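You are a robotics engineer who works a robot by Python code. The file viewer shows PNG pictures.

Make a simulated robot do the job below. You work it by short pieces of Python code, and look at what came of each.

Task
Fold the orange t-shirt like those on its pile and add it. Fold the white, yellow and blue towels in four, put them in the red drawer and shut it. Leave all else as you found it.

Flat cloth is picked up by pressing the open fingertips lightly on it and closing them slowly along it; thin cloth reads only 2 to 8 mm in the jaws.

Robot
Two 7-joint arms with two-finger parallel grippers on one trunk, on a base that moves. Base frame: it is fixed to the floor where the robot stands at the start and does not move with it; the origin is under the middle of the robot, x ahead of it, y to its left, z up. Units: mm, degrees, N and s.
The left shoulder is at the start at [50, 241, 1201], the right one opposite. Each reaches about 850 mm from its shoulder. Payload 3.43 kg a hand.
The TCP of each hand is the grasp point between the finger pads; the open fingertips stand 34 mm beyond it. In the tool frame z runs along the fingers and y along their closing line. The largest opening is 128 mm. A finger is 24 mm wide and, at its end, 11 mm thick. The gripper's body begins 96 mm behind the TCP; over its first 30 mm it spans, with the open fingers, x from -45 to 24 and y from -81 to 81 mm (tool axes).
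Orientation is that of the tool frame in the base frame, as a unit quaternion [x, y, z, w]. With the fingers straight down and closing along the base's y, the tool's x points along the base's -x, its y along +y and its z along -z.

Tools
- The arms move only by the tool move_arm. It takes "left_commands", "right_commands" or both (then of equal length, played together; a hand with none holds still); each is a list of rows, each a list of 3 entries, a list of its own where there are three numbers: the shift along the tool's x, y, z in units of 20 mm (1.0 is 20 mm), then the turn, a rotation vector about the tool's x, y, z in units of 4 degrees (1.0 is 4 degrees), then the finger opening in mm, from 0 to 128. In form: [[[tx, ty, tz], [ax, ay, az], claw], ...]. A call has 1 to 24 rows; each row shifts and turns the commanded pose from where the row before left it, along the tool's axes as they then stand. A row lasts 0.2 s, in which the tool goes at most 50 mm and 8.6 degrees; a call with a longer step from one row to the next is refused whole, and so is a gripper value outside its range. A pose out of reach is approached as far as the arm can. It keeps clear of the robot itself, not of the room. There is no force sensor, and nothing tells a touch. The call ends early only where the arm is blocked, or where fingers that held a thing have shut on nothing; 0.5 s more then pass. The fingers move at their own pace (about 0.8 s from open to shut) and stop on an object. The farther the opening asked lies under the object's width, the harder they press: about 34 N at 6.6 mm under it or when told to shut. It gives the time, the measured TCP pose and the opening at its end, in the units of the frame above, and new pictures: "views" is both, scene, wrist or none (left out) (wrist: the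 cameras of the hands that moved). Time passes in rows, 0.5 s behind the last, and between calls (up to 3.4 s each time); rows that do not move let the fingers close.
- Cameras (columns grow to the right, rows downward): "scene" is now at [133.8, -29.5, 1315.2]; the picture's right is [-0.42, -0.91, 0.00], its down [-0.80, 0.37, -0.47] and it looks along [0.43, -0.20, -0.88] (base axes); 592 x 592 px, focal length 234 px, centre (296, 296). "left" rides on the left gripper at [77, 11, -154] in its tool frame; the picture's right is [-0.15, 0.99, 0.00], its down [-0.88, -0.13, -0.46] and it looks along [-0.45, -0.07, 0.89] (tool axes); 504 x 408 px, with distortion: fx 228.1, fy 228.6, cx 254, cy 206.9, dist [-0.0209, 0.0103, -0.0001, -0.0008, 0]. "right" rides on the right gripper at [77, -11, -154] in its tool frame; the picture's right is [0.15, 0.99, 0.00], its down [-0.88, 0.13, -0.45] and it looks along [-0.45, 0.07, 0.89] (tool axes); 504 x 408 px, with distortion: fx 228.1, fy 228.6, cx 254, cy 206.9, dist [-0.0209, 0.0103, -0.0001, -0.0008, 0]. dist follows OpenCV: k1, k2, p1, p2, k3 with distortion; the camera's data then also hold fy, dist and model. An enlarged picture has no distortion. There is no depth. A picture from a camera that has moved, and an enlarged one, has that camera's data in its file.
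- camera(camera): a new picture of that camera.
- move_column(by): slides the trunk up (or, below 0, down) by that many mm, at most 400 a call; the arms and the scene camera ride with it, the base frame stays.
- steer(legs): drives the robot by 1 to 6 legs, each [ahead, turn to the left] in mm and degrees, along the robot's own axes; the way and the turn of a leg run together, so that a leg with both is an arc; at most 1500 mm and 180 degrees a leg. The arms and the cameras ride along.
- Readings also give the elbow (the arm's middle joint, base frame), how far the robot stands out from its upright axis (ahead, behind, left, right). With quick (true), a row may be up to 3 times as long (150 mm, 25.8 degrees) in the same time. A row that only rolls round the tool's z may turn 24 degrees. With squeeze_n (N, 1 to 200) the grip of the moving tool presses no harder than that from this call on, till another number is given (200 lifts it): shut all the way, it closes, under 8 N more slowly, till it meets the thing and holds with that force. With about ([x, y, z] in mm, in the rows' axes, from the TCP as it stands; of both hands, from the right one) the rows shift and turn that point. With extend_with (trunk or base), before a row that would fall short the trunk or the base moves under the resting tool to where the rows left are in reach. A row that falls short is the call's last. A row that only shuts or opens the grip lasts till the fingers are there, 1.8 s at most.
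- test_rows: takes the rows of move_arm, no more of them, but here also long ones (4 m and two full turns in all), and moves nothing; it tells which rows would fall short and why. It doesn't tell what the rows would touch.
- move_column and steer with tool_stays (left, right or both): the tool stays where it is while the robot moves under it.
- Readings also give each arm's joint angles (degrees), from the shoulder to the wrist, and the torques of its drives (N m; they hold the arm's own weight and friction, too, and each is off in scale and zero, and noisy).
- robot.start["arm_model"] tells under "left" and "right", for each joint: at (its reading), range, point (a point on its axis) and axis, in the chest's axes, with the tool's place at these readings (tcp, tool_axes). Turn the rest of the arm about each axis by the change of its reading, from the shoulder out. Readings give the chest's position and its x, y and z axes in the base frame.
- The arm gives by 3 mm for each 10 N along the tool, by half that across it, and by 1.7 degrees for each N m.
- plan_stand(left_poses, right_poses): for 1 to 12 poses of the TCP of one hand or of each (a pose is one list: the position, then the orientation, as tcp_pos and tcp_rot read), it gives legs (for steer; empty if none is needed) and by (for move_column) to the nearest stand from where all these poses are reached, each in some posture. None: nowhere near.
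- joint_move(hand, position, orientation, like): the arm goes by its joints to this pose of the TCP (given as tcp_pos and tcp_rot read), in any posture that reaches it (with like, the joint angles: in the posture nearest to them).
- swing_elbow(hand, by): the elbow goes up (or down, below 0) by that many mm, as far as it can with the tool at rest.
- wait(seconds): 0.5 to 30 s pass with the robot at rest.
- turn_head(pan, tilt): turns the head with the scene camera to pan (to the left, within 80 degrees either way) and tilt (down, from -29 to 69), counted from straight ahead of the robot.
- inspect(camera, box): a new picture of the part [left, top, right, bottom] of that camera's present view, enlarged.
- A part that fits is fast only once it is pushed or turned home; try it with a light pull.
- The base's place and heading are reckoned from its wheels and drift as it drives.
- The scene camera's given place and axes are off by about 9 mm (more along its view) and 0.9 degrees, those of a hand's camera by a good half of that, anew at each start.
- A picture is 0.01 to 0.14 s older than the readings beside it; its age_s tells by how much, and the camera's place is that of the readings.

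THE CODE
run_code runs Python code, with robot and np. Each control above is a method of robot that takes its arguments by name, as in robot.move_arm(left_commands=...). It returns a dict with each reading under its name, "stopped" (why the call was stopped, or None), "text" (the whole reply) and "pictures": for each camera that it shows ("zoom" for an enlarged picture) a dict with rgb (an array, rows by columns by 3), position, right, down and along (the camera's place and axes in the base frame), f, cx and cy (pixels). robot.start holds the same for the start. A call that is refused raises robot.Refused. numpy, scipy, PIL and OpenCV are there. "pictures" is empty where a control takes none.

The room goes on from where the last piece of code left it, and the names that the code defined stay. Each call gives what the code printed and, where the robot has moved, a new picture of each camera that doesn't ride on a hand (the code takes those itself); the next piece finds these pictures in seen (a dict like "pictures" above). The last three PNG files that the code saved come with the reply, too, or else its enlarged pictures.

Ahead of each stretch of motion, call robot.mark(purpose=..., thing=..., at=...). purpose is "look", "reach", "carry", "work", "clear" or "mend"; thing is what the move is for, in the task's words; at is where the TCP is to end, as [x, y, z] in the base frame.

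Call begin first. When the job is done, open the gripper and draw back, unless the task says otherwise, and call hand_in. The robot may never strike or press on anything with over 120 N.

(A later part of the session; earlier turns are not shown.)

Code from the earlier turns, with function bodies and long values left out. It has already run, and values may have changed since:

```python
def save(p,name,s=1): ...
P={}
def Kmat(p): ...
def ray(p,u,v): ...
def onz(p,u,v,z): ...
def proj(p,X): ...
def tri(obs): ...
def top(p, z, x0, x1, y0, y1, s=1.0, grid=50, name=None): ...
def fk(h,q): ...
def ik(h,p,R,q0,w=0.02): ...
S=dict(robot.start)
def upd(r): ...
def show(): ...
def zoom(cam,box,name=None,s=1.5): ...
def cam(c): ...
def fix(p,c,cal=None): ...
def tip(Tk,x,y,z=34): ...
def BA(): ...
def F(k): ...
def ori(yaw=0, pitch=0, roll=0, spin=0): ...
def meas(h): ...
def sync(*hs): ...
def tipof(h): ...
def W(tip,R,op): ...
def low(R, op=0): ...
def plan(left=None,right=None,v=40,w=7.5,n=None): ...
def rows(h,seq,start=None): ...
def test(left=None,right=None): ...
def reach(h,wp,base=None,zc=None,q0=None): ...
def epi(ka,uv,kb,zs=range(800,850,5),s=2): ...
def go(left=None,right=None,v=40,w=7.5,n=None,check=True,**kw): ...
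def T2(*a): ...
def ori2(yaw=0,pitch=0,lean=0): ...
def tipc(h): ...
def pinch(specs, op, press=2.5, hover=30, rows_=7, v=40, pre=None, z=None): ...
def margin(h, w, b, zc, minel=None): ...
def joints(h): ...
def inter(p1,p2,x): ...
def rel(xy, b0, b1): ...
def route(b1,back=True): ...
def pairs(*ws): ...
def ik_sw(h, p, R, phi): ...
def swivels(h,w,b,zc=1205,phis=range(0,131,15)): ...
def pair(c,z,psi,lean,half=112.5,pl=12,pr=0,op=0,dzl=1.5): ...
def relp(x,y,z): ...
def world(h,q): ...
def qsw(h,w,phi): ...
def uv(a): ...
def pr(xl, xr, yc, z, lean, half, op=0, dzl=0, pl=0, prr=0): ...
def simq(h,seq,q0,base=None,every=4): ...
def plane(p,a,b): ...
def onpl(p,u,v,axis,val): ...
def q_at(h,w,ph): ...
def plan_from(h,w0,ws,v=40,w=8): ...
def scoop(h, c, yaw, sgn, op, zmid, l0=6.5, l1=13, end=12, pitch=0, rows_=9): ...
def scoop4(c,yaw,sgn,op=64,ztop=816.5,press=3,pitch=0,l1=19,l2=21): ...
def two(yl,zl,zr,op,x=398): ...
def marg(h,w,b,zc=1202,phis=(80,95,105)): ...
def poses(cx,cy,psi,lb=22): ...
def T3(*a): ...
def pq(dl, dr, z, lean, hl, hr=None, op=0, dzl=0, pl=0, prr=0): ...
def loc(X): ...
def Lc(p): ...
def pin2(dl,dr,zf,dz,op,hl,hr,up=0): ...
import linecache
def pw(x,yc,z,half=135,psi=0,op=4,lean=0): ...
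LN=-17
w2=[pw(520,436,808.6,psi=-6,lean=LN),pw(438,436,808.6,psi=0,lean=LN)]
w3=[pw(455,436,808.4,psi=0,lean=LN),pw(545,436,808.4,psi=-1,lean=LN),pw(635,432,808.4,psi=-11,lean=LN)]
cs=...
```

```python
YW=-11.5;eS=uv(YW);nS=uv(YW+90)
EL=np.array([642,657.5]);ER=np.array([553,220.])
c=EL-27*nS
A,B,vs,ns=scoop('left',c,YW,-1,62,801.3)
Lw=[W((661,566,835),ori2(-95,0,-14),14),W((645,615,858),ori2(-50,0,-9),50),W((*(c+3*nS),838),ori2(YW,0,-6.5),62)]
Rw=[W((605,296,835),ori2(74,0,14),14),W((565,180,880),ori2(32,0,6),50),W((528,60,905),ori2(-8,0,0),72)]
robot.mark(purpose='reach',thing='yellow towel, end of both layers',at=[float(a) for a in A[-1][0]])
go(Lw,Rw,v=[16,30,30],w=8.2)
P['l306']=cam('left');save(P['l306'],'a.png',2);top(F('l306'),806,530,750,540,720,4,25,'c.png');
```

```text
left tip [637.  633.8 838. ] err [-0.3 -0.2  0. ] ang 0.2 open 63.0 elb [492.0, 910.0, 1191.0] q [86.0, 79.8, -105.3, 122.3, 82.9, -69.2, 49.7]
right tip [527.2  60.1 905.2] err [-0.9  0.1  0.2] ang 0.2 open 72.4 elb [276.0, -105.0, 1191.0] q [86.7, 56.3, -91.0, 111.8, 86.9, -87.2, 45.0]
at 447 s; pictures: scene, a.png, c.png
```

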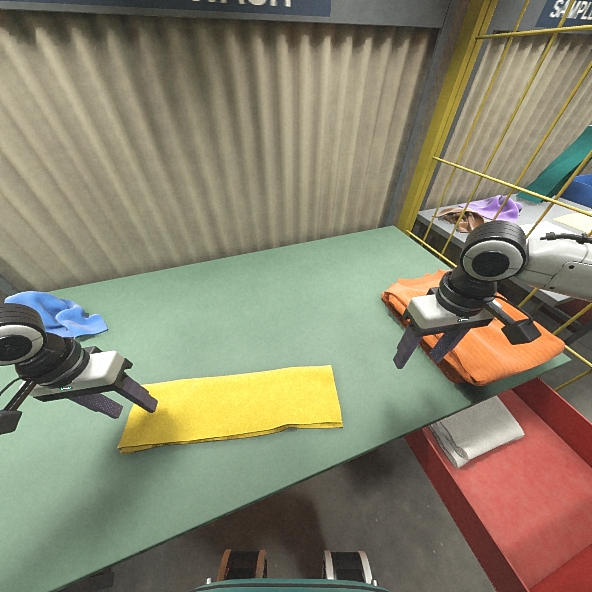

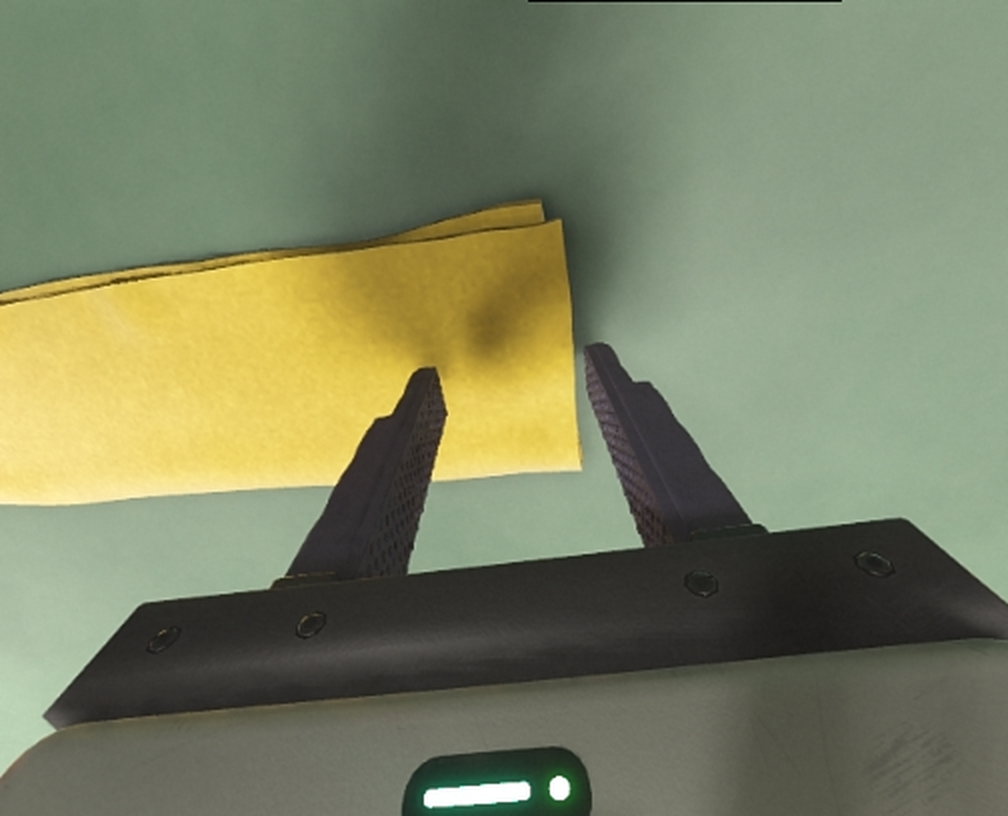

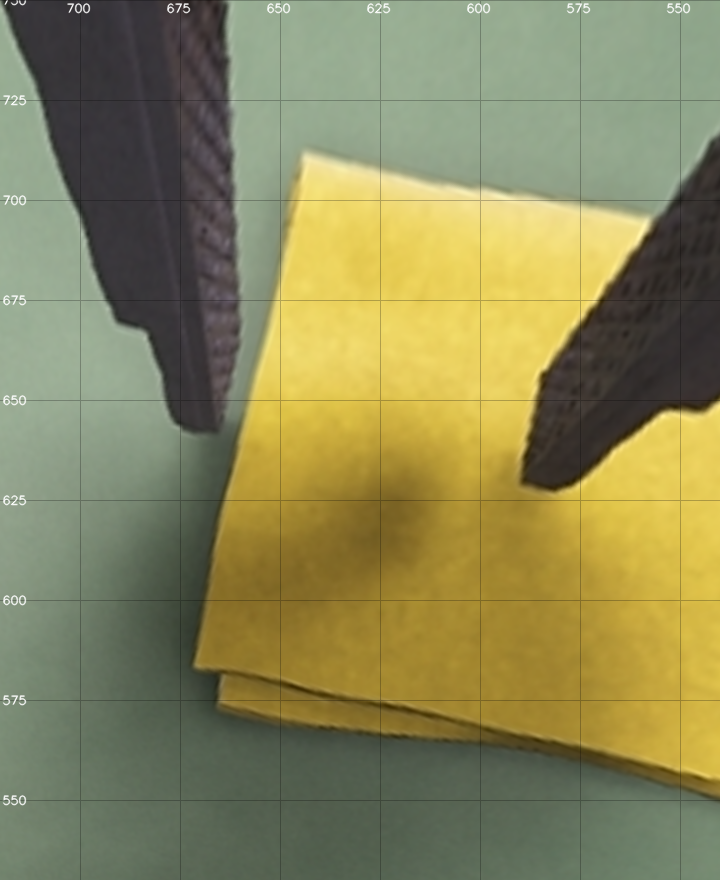

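```python
c=np.array([645,658.5])-27.5*nS
A,B,vs,ns=scoop('left',c,YW,-1,62,801.3)
go(A,v=vs);go(B,n=ns)
t=tipc('left')
robot.mark(purpose='work',thing='yellow towel, second fold',at=[*(ER+55*nS),868])
go([W(t+[*(-22*nS),45],ori2(YW,0,-8),0)],v=18)
P['l307']=cam('left');save(P['l307'],'a.png',2);P['z307']=zoom('scene',[80,330,230,480],'b.png',1.7)
```

```text
left tip [639.9 632.7 804.3] err [0.2 0.8 3. ] ang 0.7 open 60.5 elb [504.0, 901.0, 1183.0] q [81.8, 76.8, -107.0, 119.1, 79.5, -64.6, 50.5]
left tip [636.2 607.2 804.9] err [1.5 0.3 3.6] ang 0.3 open 10.8 elb [500.0, 903.0, 1182.0] q [80.0, 77.6, -105.9, 118.2, 84.7, -58.7, 46.3]
left tip [629.8 586.  846.6] err [-0.2  0.5  0.3] ang 0.3 open 8.3 elb [522.0, 889.0, 1192.0] q [87.4, 73.2, -105.4, 123.6, 83.8, -69.0, 57.5]
at 452 s; pictures: scene, a.png, b.png
```

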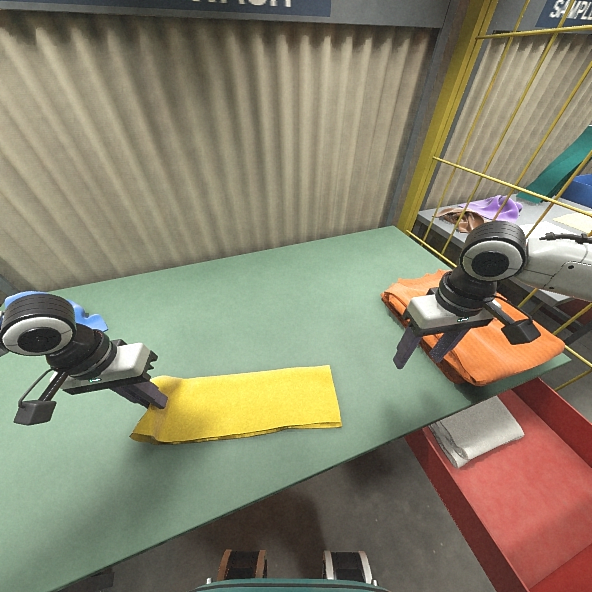

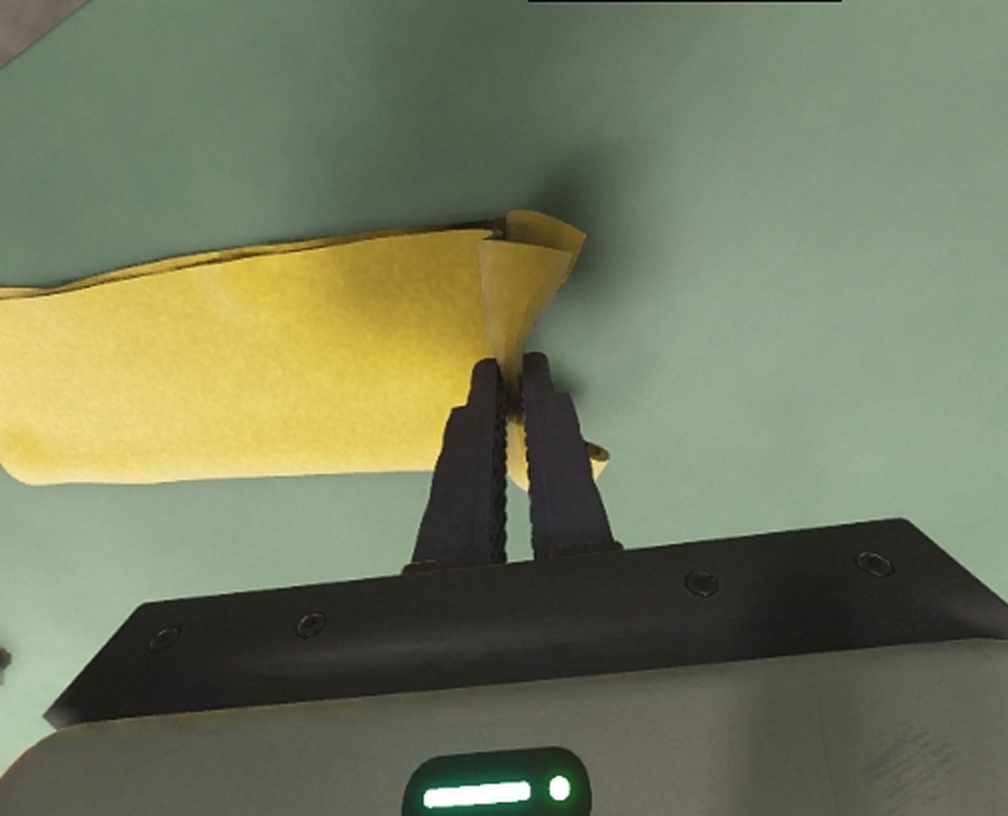

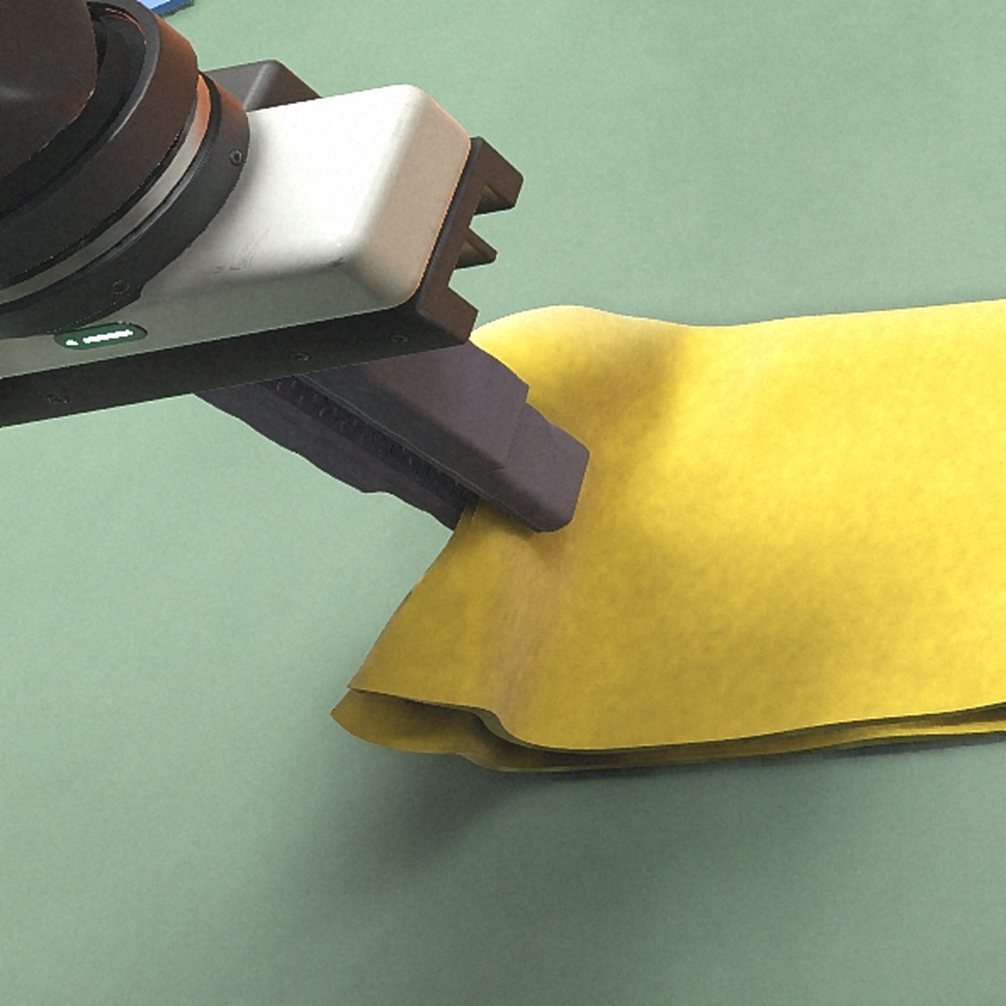

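```python
EL=np.array([644,658.5])
def sl(s,z,lean,op=0,e=0,yaw=None): return W((*(EL-nS*s+eS*e),z),ori2(YW if yaw is None else yaw,0,lean),op)
Lw=[sl(123,905,-4),sl(198,940,2),sl(273,928,8),sl(333,885,12,e=-1),sl(372,843,14,e=-2)]
go(Lw,v=[24,28,28,24,16])
P['l308']=cam('left');save(P['l308'],'a.png',2);P['z308']=zoom('scene',[200,300,380,480],'b.png',1.7)
top(F('z308'),815,460,700,160,500,2.8,50,'c.png');
```

```text
left tip [568.2 294.4 842.9] err [ 0.4  0.1 -0.1] ang 0.2 open 7.9 elb [608.0, 515.0, 1187.0] q [87.8, -3.2, -105.8, 82.6, 90.6, -88.2, 92.9]
at 457 s; pictures: scene, a.png, b.png, c.png
```

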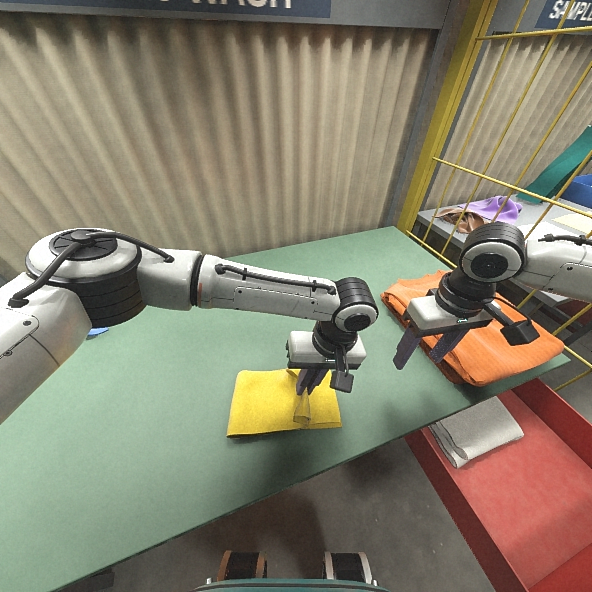

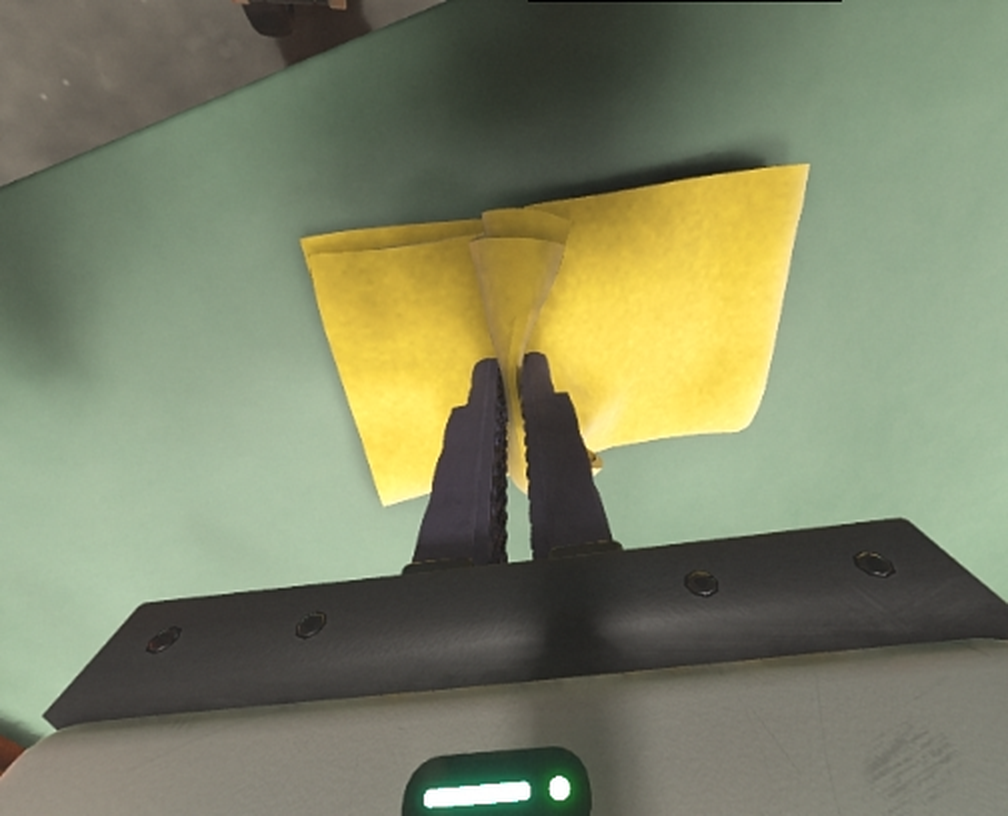

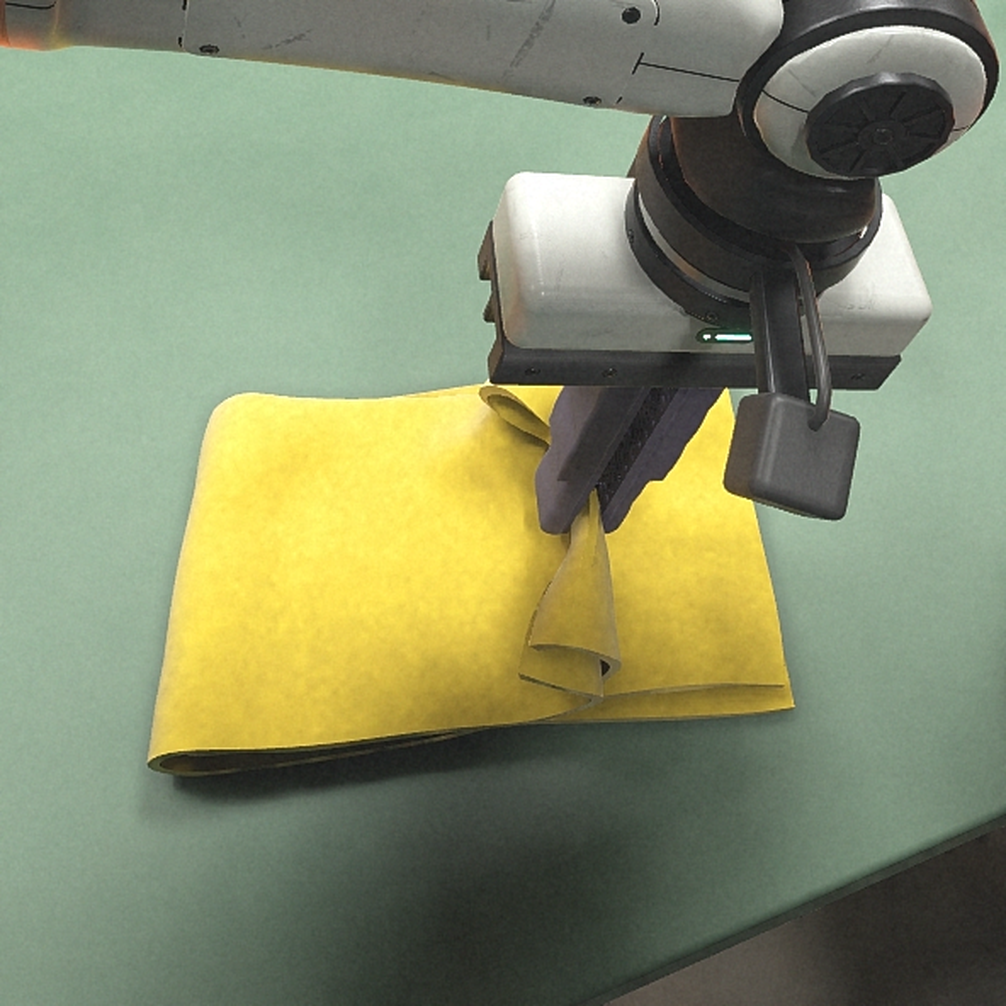

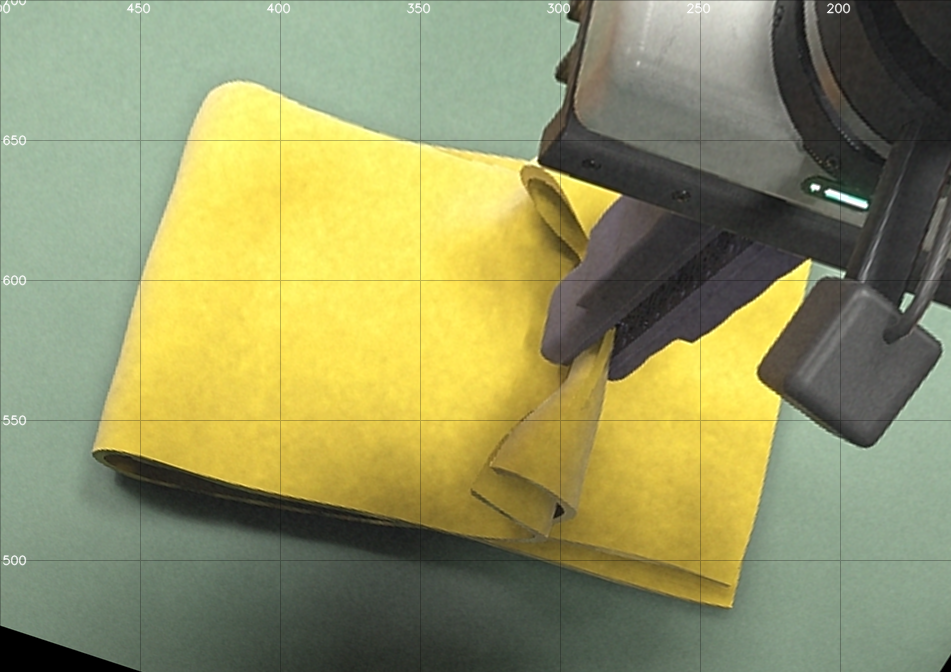

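```python
go([sl(391,835,14,e=-3,yaw=-13)],v=10)
robot.mark(purpose='clear',thing='yellow towel',at=[float(a) for a in sl(414,890,6)[0]])
go([sl(399,842,14,46,e=-3,yaw=-13),sl(414,890,6,56,e=-3,yaw=-13)],v=[10,18],n=[4,1])
P['l309']=cam('left');save(P['l309'],'a.png',2);P['z309']=zoom('scene',[200,300,380,480],'b.png',1.7)
```

```text
left tip [563.3 275.9 834.8] err [ 0.2  0.1 -0.2] ang 0.3 open 7.9 elb [599.0, 498.0, 1179.0] q [86.4, -6.7, -105.9, 78.3, 89.9, -87.9, 90.8]
left tip [559.  253.8 890.2] err [0.6 0.5 0.2] ang 0.2 open 56.5 elb [611.0, 519.0, 1203.0] q [90.4, -2.2, -98.6, 84.4, 91.6, -87.3, 91.8]
at 460 s; pictures: scene, a.png, b.png
```

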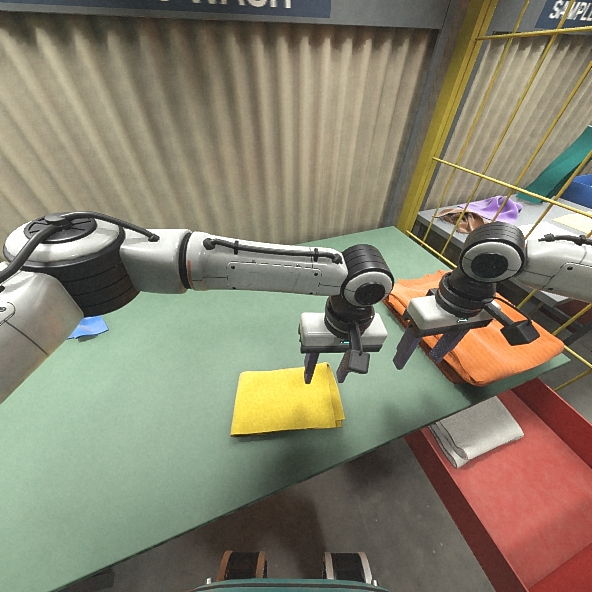

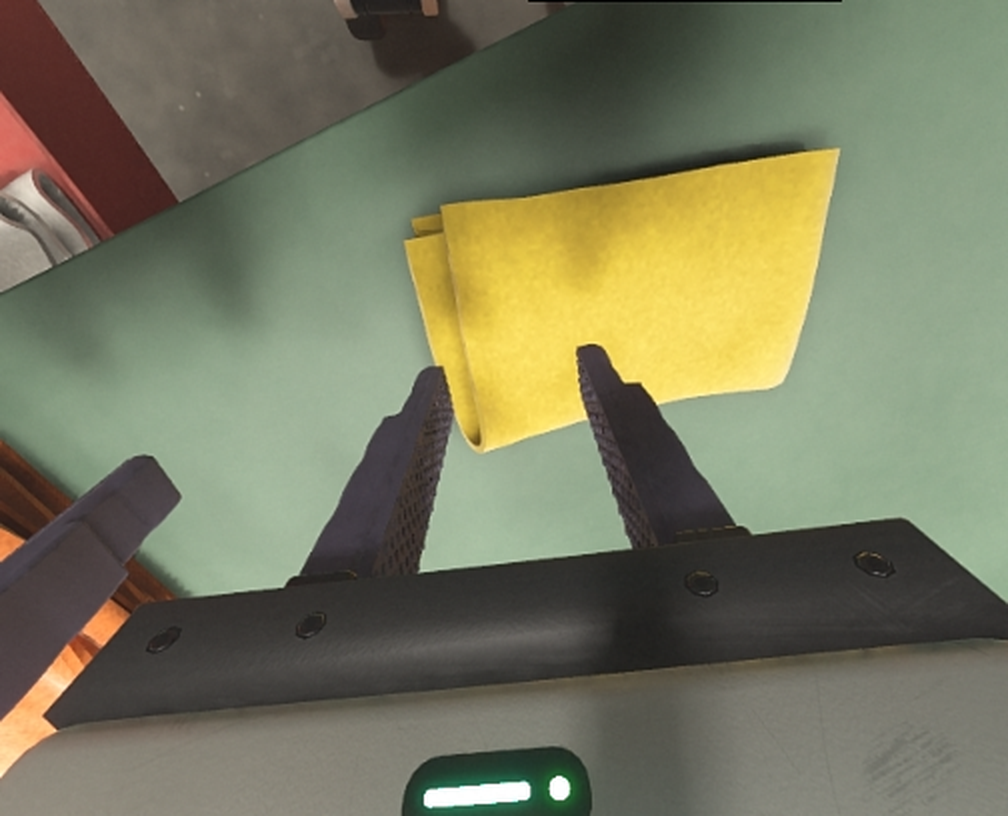

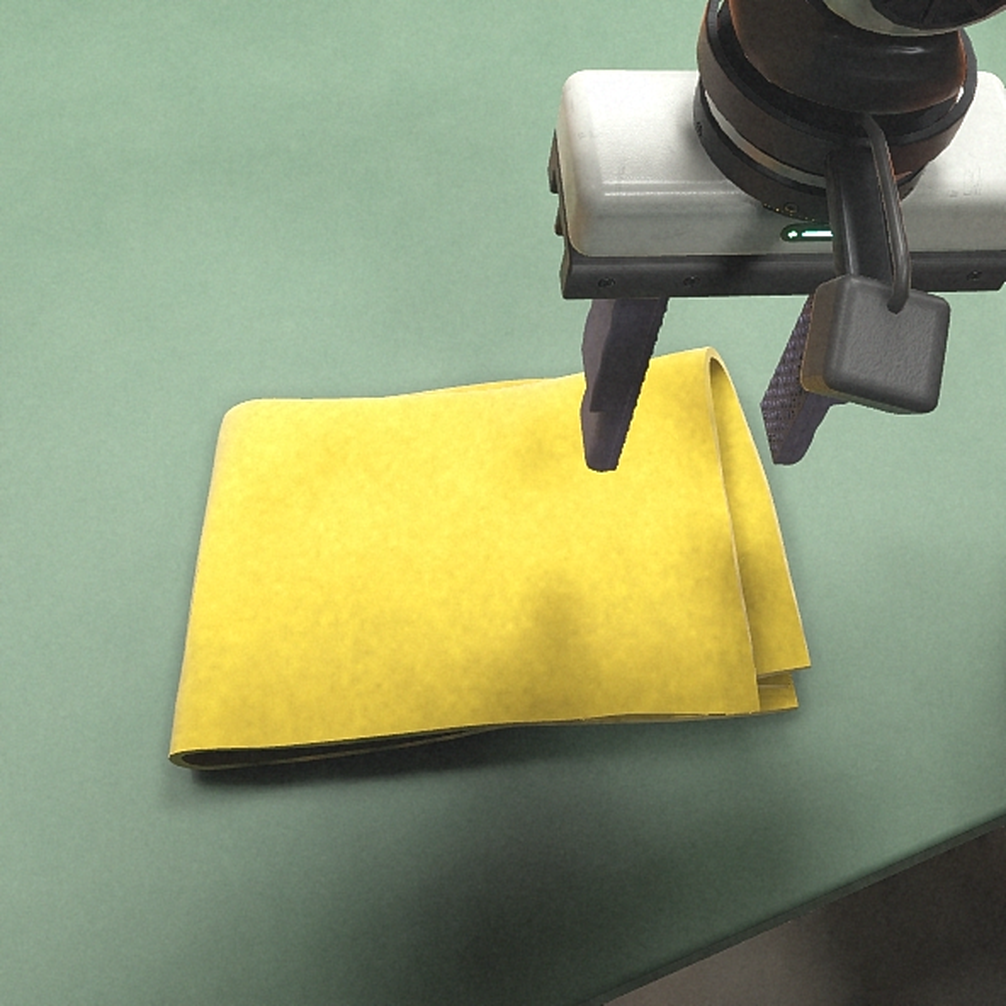

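```python
for nm,u,v,z in(('L1 near',413,218,803),('L3 near',404,240,812),('L4 near',442,205,817),('far',482,453,817),('mid edge',432,352,812),('fold near',839,149,815),('fold far',785,383,815)):
    print(nm,onz(F('l309'),u/2,v/2,z).round())
top(F('z309'),812,460,700,160,500,2.8,50,'c.png');
A,B,ns=scoop4((560,245),-13,1,op=72)
pathE=[W((560,290,870),ori2(-13,0,12),0),W((568,315,945),ori2(-13,0,6),0),W((555,280,1012),ori2(-13,0,2),0),W((440,130,1012),ori2(-10,-4,0),0),W((300,10,975),ori2(-4,-6,2),0),W((258,0,900),ori2(1,-2,4),0),W((257,10,850),ori2(1,0,4),0)]
pathF=[W((257,-10,830),ori2(1,0,5),0),W((257,-65,790),ori2(1,0,10),0),W((257,-112,742),ori2(1,0,18),0),W((257,-140,700),ori2(1,0,24),0),W((257,-152,672),ori2(1,0,27),0)]
seq=plan(None,A+B+pathE+pathF,40,8)['right'];simq('right',seq,S['right_joint angles'],every=3)
print(robot.test_rows(right_commands=rows('right',seq[-1::-2][::-1]))['text'])
```

```text
L1 near [485. 235. 803.]
L3 near [493. 226. 812.]
L4 near [485. 252. 817.]
far [629. 213. 817.]
mid edge [555. 213. 812.]
fold near [538. 460. 815.]
fold far [667. 417. 815.]
2 [547. 171. 870.] e0 [ 81.  44. -92. 112.  85. -79.  60.] m31 j4 [ 333.  -77. 1167.]
5 [560. 245. 815.] e0 [ 72.  35. -92. 108.  77. -72.  68.] m36 j4 [ 365.  -44. 1122.]
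8 [564. 260. 805.] e0 [ 68.  37. -90. 107.  78. -65.  63.] m37 j4 [ 350.  -50. 1107.]
11 [563. 281. 839.] e0 [ 72.  33. -89. 109.  78. -71.  70.] m34 j4 [ 372.  -38. 1121.]
14 [565. 307. 920.] e0 [ 83.  22. -85. 108.  86. -86.  80.] m29 j6 [ 422.    2. 1170.]
17 [ 555.  280. 1012.] e0 [ 96.  22. -82. 107.  99. -96.  81.] m18 j6 [ 423.    3. 1237.]
20 [ 486.  190. 1012.] e0 [ 95.  42. -80. 122. 103. -99.  75.] m15 j6 [ 345.  -70. 1229.]
23 [ 412.  106. 1005.] e0 [  93.   65.  -78.  133.  106. -102.   61.] m10 j4 [ 233. -117. 1217.]
26 [328.  34. 982.] e0 [  90.   92.  -78.  140.  104. -101.   36.] m4 j4 [  88. -110. 1208.]
29 [272.   3. 925.] e0 [ 85. 112. -89. 143.  93. -89.  14.] m0 j4 [  -8.  -62. 1213.]
32 [257.  10. 850.] e0 [  75.  115. -103.  143.   77.  -69.   10.] m0 j4 [ -20.  -52. 1228.]
35 [257. -65. 790.] e0 [  76.  108. -110.  119.   88.  -60.  -12.] m25 j4 [   7.  -72. 1216.]
38 [ 257. -126.  721.] e0 [  74.   91. -121.   84.  119.  -56.  -44.] m25 j3 [  86. -109. 1191.]
40 [ 257. -152.  672.] e0 [  59.   75. -120.   58.  144.  -60.  -65.] m19 j5 [ 155. -116. 1146.]
right hand would fall short: row 3, 4, 5, 6, 7, 8, 9, 10, 11, 12, 13 (row 3: the arm would meet the other arm; short by 50.0 mm and 4.0 degrees; another posture of the arm reaches the last pose; with extend_with the robot looks for a place from which the rows are in reach)
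at 460 s; pictures: scene, c.png
```

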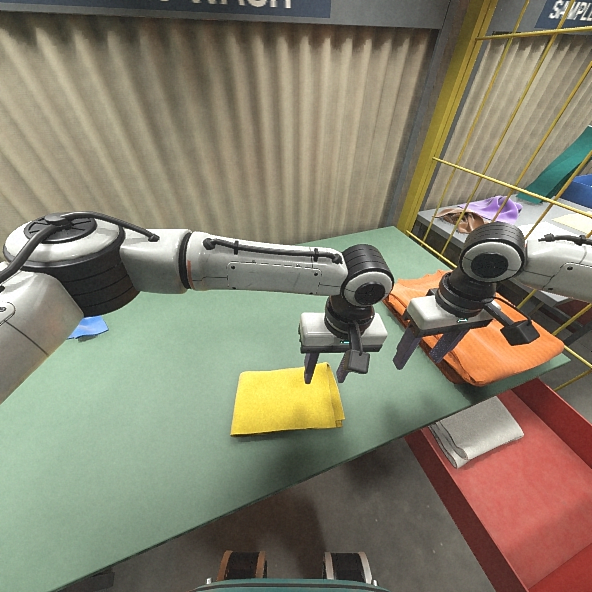

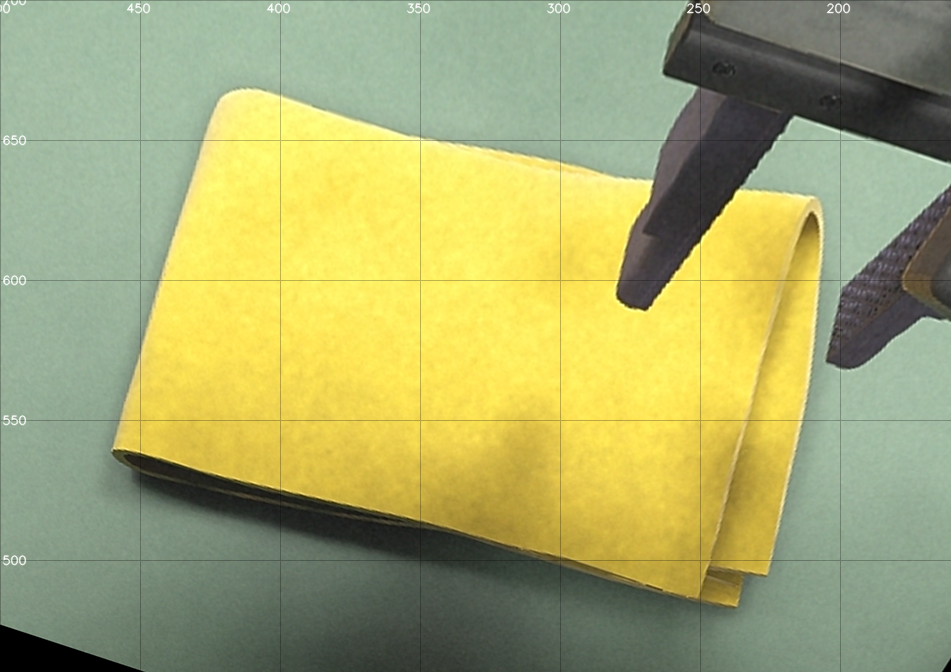

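```python
bb=[203.5,433.3,-18.3]
A,B,ns=scoop4((560,245),-12.5,1,op=72)
for nm,w in(('hover',A[0]),('grip',B[-1]),('high',W((540,260,1012),ori2(-13,0,2),0)),('edge',W((400,80,1005),ori2(-8,-4,0),0)),('over',W((285,-50,930),ori2(0,-2,3),0)),('start',W((257,-55,850),ori2(1,0,4),0)),('mid',W((257,-165,742),ori2(1,0,14),0)),('end',W((257,-208,672),ori2(1,0,20),0))):
    print(nm);swivels('right',w,bb,1202,(30,45,60,75,90))
```

```text
hover
   30 [  32   14  -36  110   46 -116   48] margin -1 (j6) elb [321.  71. 955.]
   45 [  41   23  -48  110   57 -106   56] margin 8 (j6) elb [331.  21. 991.]
   60 [ 52  30 -62 110  67 -95  62] margin 19 (j6) elb [ 343.  -16. 1039.]
   75 [ 65  35 -78 110  75 -84  66] margin 31 (j6) elb [ 356.  -40. 1095.]
   90 [ 80  35 -95 110  83 -71  69] margin 34 (j4) elb [ 371.  -48. 1155.]
grip
   30 [  26   17  -36  107   48 -103   44] margin 11 (j6) elb [292.  69. 940.]
   45 [ 35  25 -48 107  58 -93  51] margin 21 (j6) elb [304.  20. 975.]
   60 [ 46  32 -63 107  67 -82  57] margin 32 (j6) elb [ 320.  -17. 1020.]
   75 [ 60  36 -79 107  74 -71  61] margin 37 (j4) elb [ 339.  -41. 1072.]
   90 [ 74  36 -97 107  82 -59  64] margin 37 (j4) elb [ 361.  -50. 1129.]
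high
   30 [  56    1  -35  112   61 -144   72] margin -28 (j6) elb [ 428.  110. 1040.]
   45 [  63   11  -45  112   75 -132   79] margin -17 (j6) elb [ 429.   59. 1077.]
   60 [  73   18  -56  112   84 -120   82] margin -4 (j6) elb [ 425.   20. 1126.]
   75 [  85   24  -69  112   93 -107   82] margin 7 (j6) elb [ 417.   -6. 1183.]
   90 [ 98  27 -84 112 101 -95  80] margin 20 (j6) elb [ 405.  -16. 1244.]
edge
   30 [  41   31   -8  134   90 -153   63] margin -37 (j6) elb [ 306.  -21. 1013.]
   45 [  45   44  -17  134   95 -139   62] margin -23 (j6) elb [ 272.  -67. 1055.]
   60 [  53   57  -30  134   99 -125   60] margin -10 (j6) elb [ 241. -101. 1110.]
   75 [  73   67  -54  134  103 -111   57] margin 3 (j6) elb [ 214. -118. 1173.]
   90 [110  71 -95 134 107 -98  53] margin 10 (j4) elb [ 193. -119. 1241.]
over
   30 [  -3   38   40  133   61 -146  -10] margin -30 (j6) elb [116.  -4. 965.]
   45 [ -15   48   42  133   73 -133   -2] margin -18 (j6) elb [  65.  -28. 1009.]
   60 [ -31   58   49  133   81 -119    2] margin -4 (j6) elb [  26.  -47. 1065.]
   75 [-235  115 -116  133   87 -106    4] margin -168 (j1) elb [   2.  -59. 1130.]
   90 [-89  76 -92 242 -88 -92  -4] margin -97 (j4) elb [  -6.  -64. 1201.]
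start
   30 [ -16   25   47  131   44 -133  -33] margin -18 (j6) elb [ 71.  72. 934.]
   45 [ -27   34   46  131   57 -123  -22] margin -7 (j6) elb [ 21.  43. 975.]
   60 [ -40   44   47  131   66 -110  -14] margin 4 (j6) elb [ -15.   15. 1028.]
   75 [-55  52  52 131  73 -98  -9] margin 11 (j1) elb [ -35.  -11. 1091.]
   90 [ -67   66 -126  244 -101  -83  -13] margin -99 (j4) elb [ -38.  -33. 1158.]
mid
   30 [  -6   32   44   87   36 -116  -56] margin -1 (j6) elb [108.  24. 947.]
   45 [ -14   40   38   87   50 -109  -48] margin 6 (j6) elb [ 71.   4. 975.]
   60 [ -22   48   32   87   62 -100  -42] margin 14 (j6) elb [  44.  -19. 1012.]
   75 [-30  57  28  87  73 -91 -38] margin 24 (j6) elb [  29.  -42. 1054.]
   90 [-40  66  25  87  84 -80 -36] margin 26 (j1) elb [  27.  -64. 1100.]
end
   30 [   8   40   36   51   33 -103  -68] margin 12 (j6) elb [154. -23. 976.]
   45 [  3  45  25  51  48 -98 -63] margin 16 (j6) elb [132. -36. 991.]
   60 [  0  51  14  51  62 -93 -59] margin 22 (j6) elb [ 116.  -50. 1012.]
   75 [ -2  58   2  51  75 -87 -57] margin 28 (j6) elb [ 107.  -65. 1036.]
   90 [  0  64 -13  51  89 -80 -56] margin 34 (j6) elb [ 106.  -80. 1061.]
at 460 s; pictures: none, as the robot has not moved
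```

```python
YP=-12.5;nP=uv(YP+90)
cP=np.array([554,214.])+nP*32
A,B,ns=scoop4(cP,YP,1,op=72)
Lw=[W((600,400,940),ori2(-18,2,6),52),W((680,580,965),ori2(-26,4,9),48),W((730,690,970),ori2(-36,4,12),44)]
Rw=[W((531,75,903),ori2(-9,0,1),72),W((548,175,880),ori2(-11,0,7),72),A[0]]
robot.mark(purpose='reach',thing='folded yellow towel, open end',at=[float(a) for a in A[-1][0]])
go(Lw,Rw,v=[38,40,32],w=8)
P['r310']=cam('right');save(P['r310'],'a.png',2);top(F('r310'),812,460,700,160,400,3.5,25,'c.png');
pathE=[W((566,280,860),ori2(YP,0,12),0),W((574,315,945),ori2(YP,0,6),0),W((555,280,1012),ori2(YP,0,2),0),W((440,110,1012),ori2(-8,-6,0),0),W((310,-30,975),ori2(-3,-6,2),0),W((259,-50,900),ori2(1,-3,4),0),W((257,-48,850),ori2(1,0,4),0)]
pathF=[W((257,-65,830),ori2(1,0,5),0),W((257,-120,790),ori2(1,0,9),0),W((257,-167,742),ori2(1,0,15),0),W((257,-195,700),ori2(1,0,19),0),W((257,-207,672),ori2(1,0,21),0)]
seq=plan(None,A[1:]+B+pathE+pathF,40,8)['right'];simq('right',seq,S['right_joint angles'],every=3)
print(len(seq),robot.test_rows(right_commands=rows('right',seq[-1::-2][::-1]))['text'])
```

```text
left tip [730.7 690.  969.9] err [ 0.7  0.2 -0.1] ang 0.4 open 43.6 elb [506.0, 900.0, 1220.0] q [103.5, 76.6, -99.1, 116.1, 82.1, -92.7, 20.6]
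right tip [560.3 245.5 846.8] err [-0.6  0.5 -0.2] ang 0.3 open 72.4 elb [370.0, -47.0, 1145.0] q [77.7, 35.2, -92.5, 109.7, 81.4, -73.6, 68.6]
2 [561. 246. 805.] e0 [ 73.  34. -94. 107.  77. -70.  67.] m37 j4 [ 368.  -42. 1121.]
5 [567. 273. 809.] e0 [ 69.  37. -91. 107.  79. -63.  63.] m37 j4 [ 354.  -48. 1108.]
8 [569. 292. 888.] e0 [ 80.  26. -88. 108.  83. -81.  76.] m34 j6 [ 407.  -14. 1154.]
11 [564. 298. 978.] e0 [ 90.  20. -82. 106.  93. -94.  81.] m21 j6 [ 431.   11. 1207.]
14 [ 517.  223. 1012.] e0 [ 95.  34. -80. 116. 102. -99.  76.] m16 j6 [ 381.  -43. 1229.]
17 [ 459.  138. 1012.] e0 [  94.   52.  -78.  124.  105. -103.   65.] m12 j6 [ 298.  -96. 1221.]
20 [388.  54. 997.] e0 [  91.   76.  -77.  132.  105. -104.   46.] m10 j6 [ 174. -122. 1208.]
23 [310. -30. 975.] e0 [  88.  100.  -79.  132.  100. -102.   17.] m11 j4 [  44.  -93. 1207.]
26 [259. -50. 900.] e0 [ 81. 115. -91. 134.  90. -84.  -1.] m10 j4 [ -22.  -50. 1219.]
29 [257. -65. 830.] e0 [  75.  113. -102.  127.   84.  -66.   -6.] m16 j4 [ -13.  -57. 1226.]
32 [ 257. -144.  766.] e0 [  75.  101. -111.   98.  101.  -60.  -30.] m36 j3 [  40.  -91. 1206.]
35 [ 257. -195.  700.] e0 [  65.   82. -117.   64.  130.  -58.  -57.] m29 j3 [ 127. -117. 1169.]
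36 [ 257. -207.  672.] e0 [  56.   74. -115.   49.  142.  -61.  -67.] m22 j5 [ 161. -115. 1137.]
37 every row is in reach
at 464 s; pictures: scene, a.png, c.png
```

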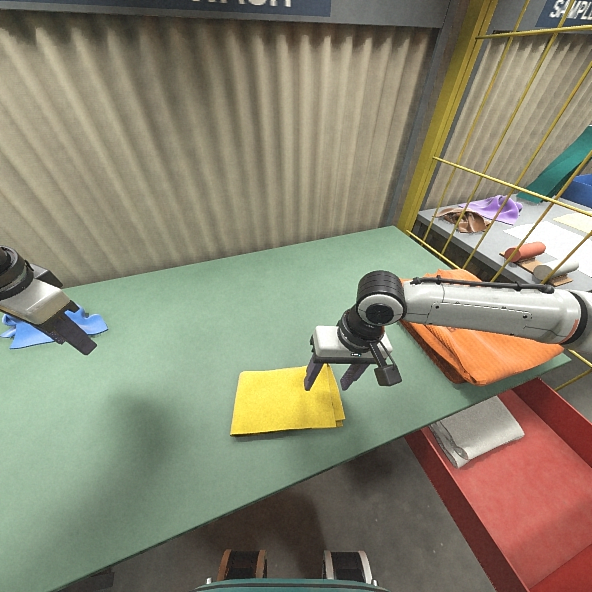

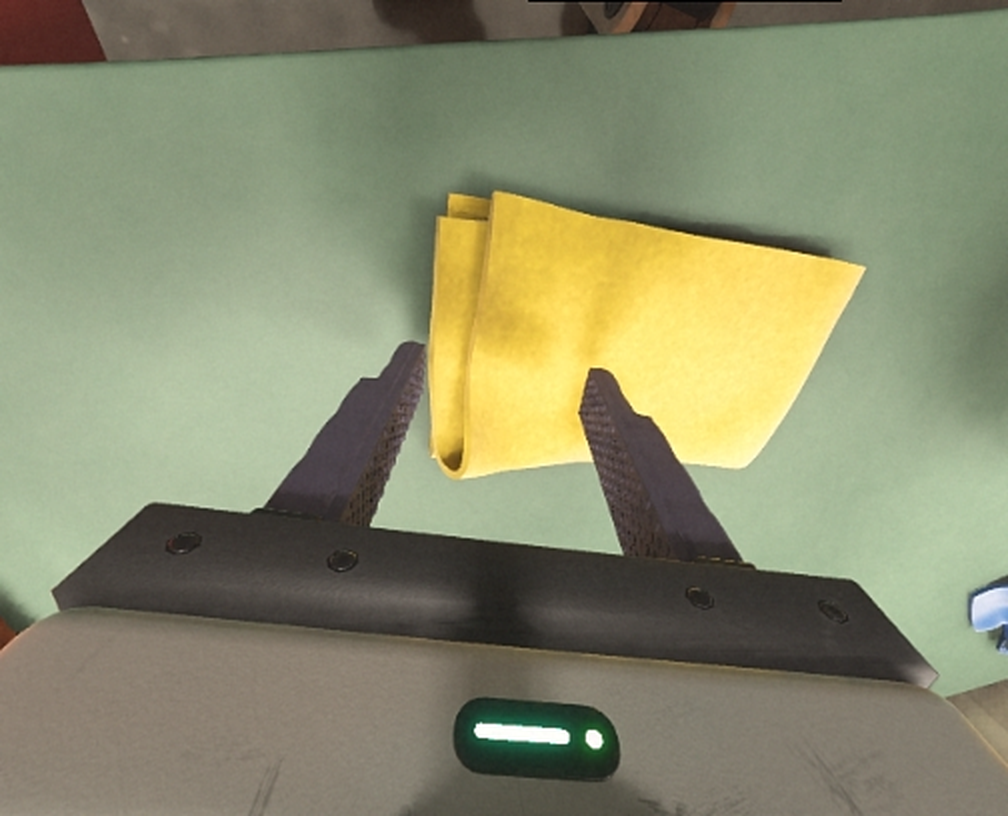

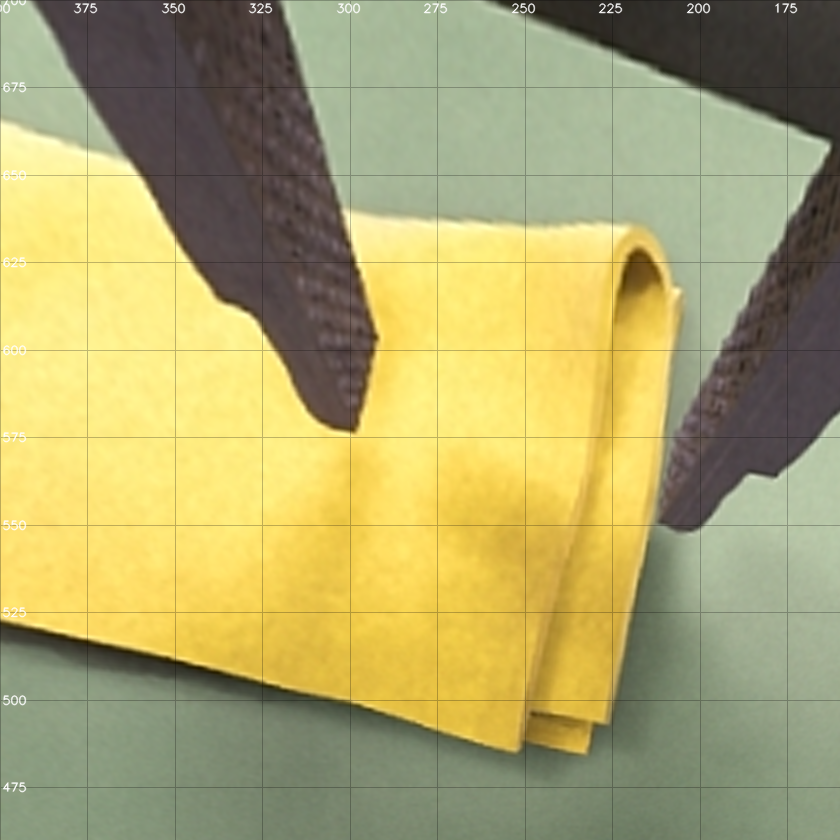

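```python
cP=np.array([554,212.])+nP*32
A,B,ns=scoop4(cP,YP,1,op=72)
go(None,A[1:],v=[18,5]);go(None,B,n=[1,5,4,3])
t=tipc('right')
robot.mark(purpose='carry',thing='folded yellow towel',at=[257,-219,704])
go(None,[W(t+[*(22*nP),55],ori2(YP,0,12),0)],v=20)
P['r311']=cam('right');save(P['r311'],'a.png',2);P['z311']=zoom('scene',[210,310,370,470],'b.png',1.7)
```

```text
right tip [560.  243.5 809.3] err [-0.9  0.5  4.3] ang 0.4 open 72.0 elb [367.0, -43.0, 1126.0] q [73.7, 34.5, -94.4, 107.1, 77.3, -70.5, 67.3]
right tip [566.7 270.6 810.9] err [-0.5  0.1  2.3] ang 0.3 open 13.0 elb [353.0, -50.0, 1112.0] q [69.8, 36.9, -91.5, 107.1, 79.5, -63.0, 63.3]
right tip [570.4 293.3 863.5] err [-1.3  1.2 -0.1] ang 0.2 open 13.0 elb [402.0, -17.0, 1147.0] q [79.0, 27.2, -91.2, 107.4, 82.1, -75.5, 74.0]
at 469 s; pictures: scene, a.png, b.png
```

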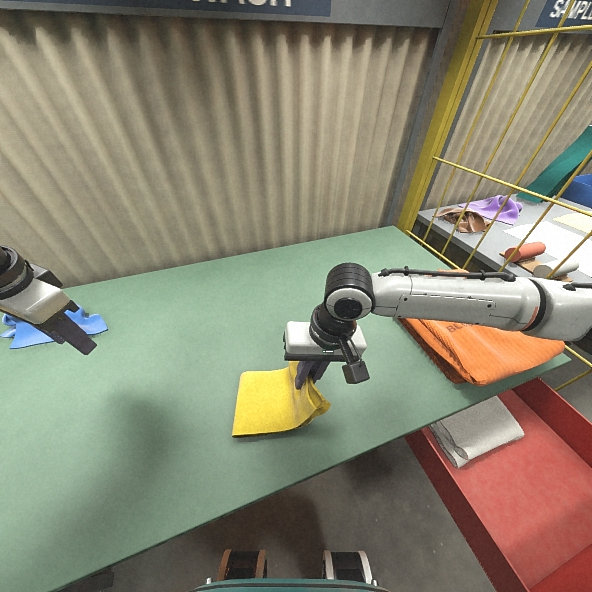

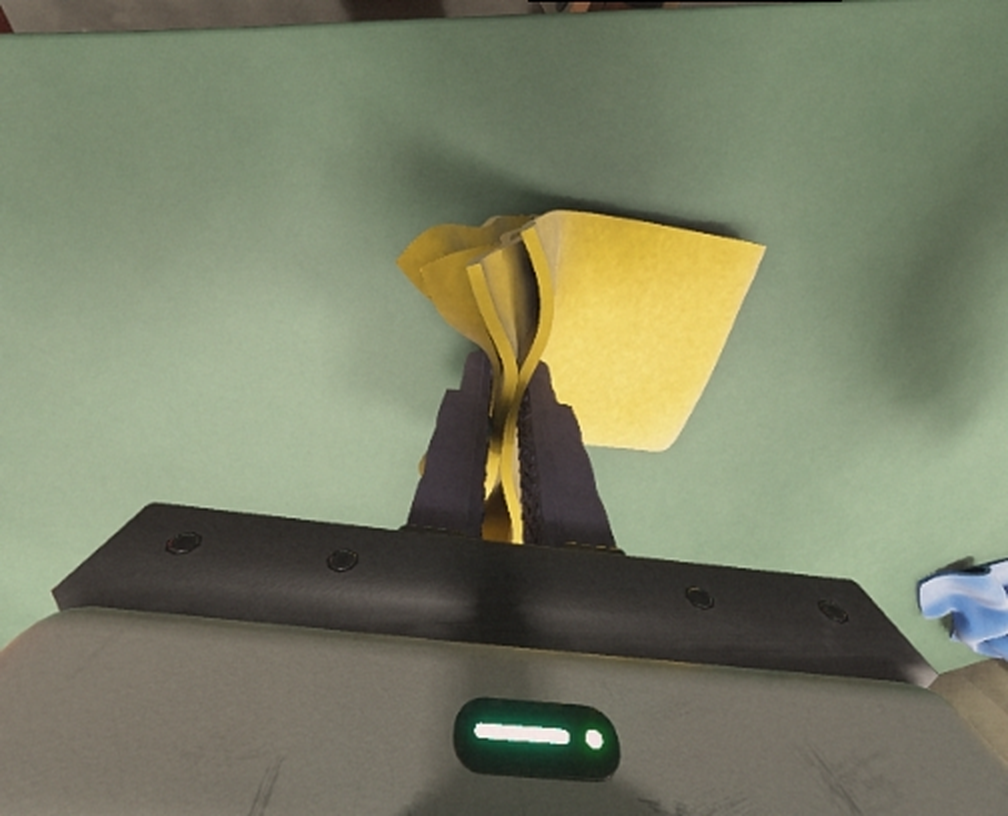

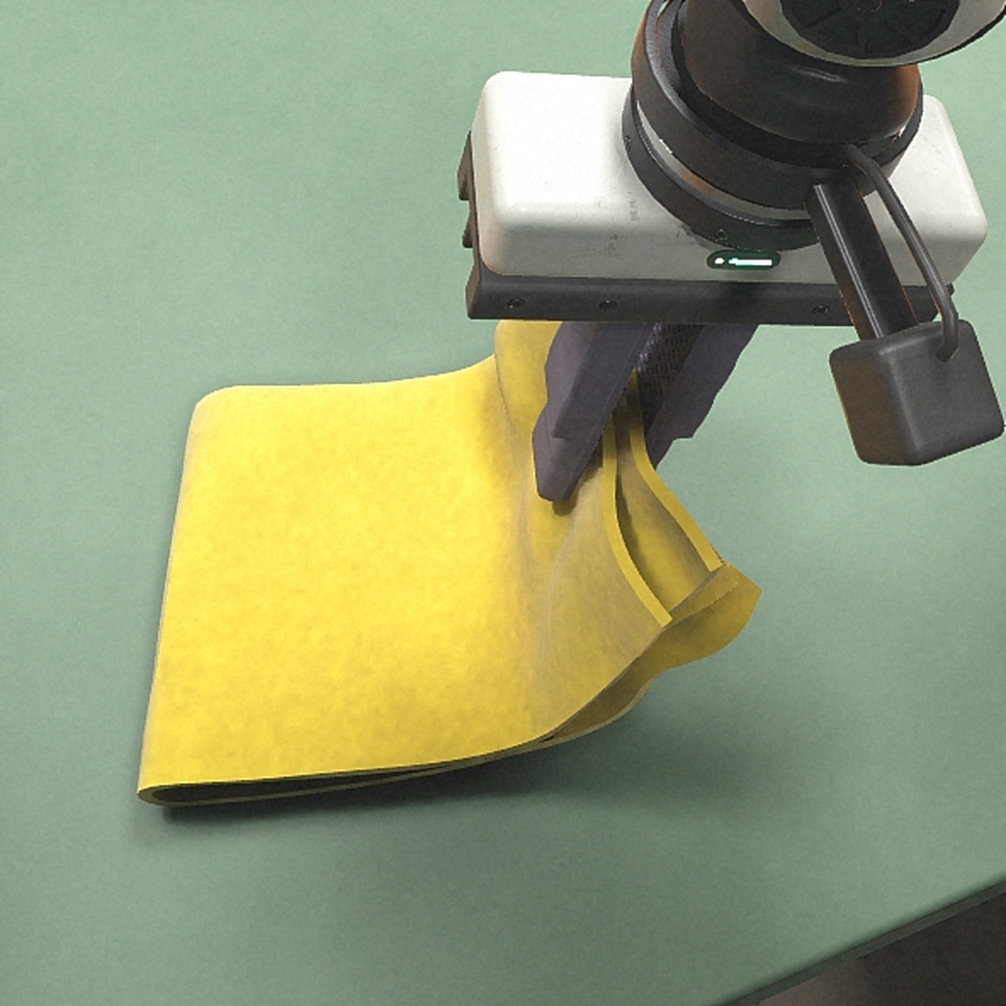

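```python
pathE=[W((577,322,940),ori2(YP,0,6),0),W((560,285,1008),ori2(YP,0,2),0),W((440,110,1010),ori2(-8,-5,0),0),W((315,-25,975),ori2(-3,-5,1),0),W((264,-50,915),ori2(1,-3,2),0),W((258,-50,870),ori2(1,0,3),0)]
go(None,pathE,v=[26,30,38,36,26,18],w=7)
P['r312']=cam('right');P['z312']=zoom('scene',[392,392,592,592],'a.png',1.7);save(P['r312'],'b.png',2)
```

```text
right tip [256.7 -49.3 869.9] err [-1.1  1.  -0.1] ang 0.6 open 12.6 elb [-32.0, -42.0, 1216.0] q [81.6, 117.3, -98.7, 135.1, 83.7, -76.3, -1.3]
at 475 s; pictures: scene, a.png, b.png
```

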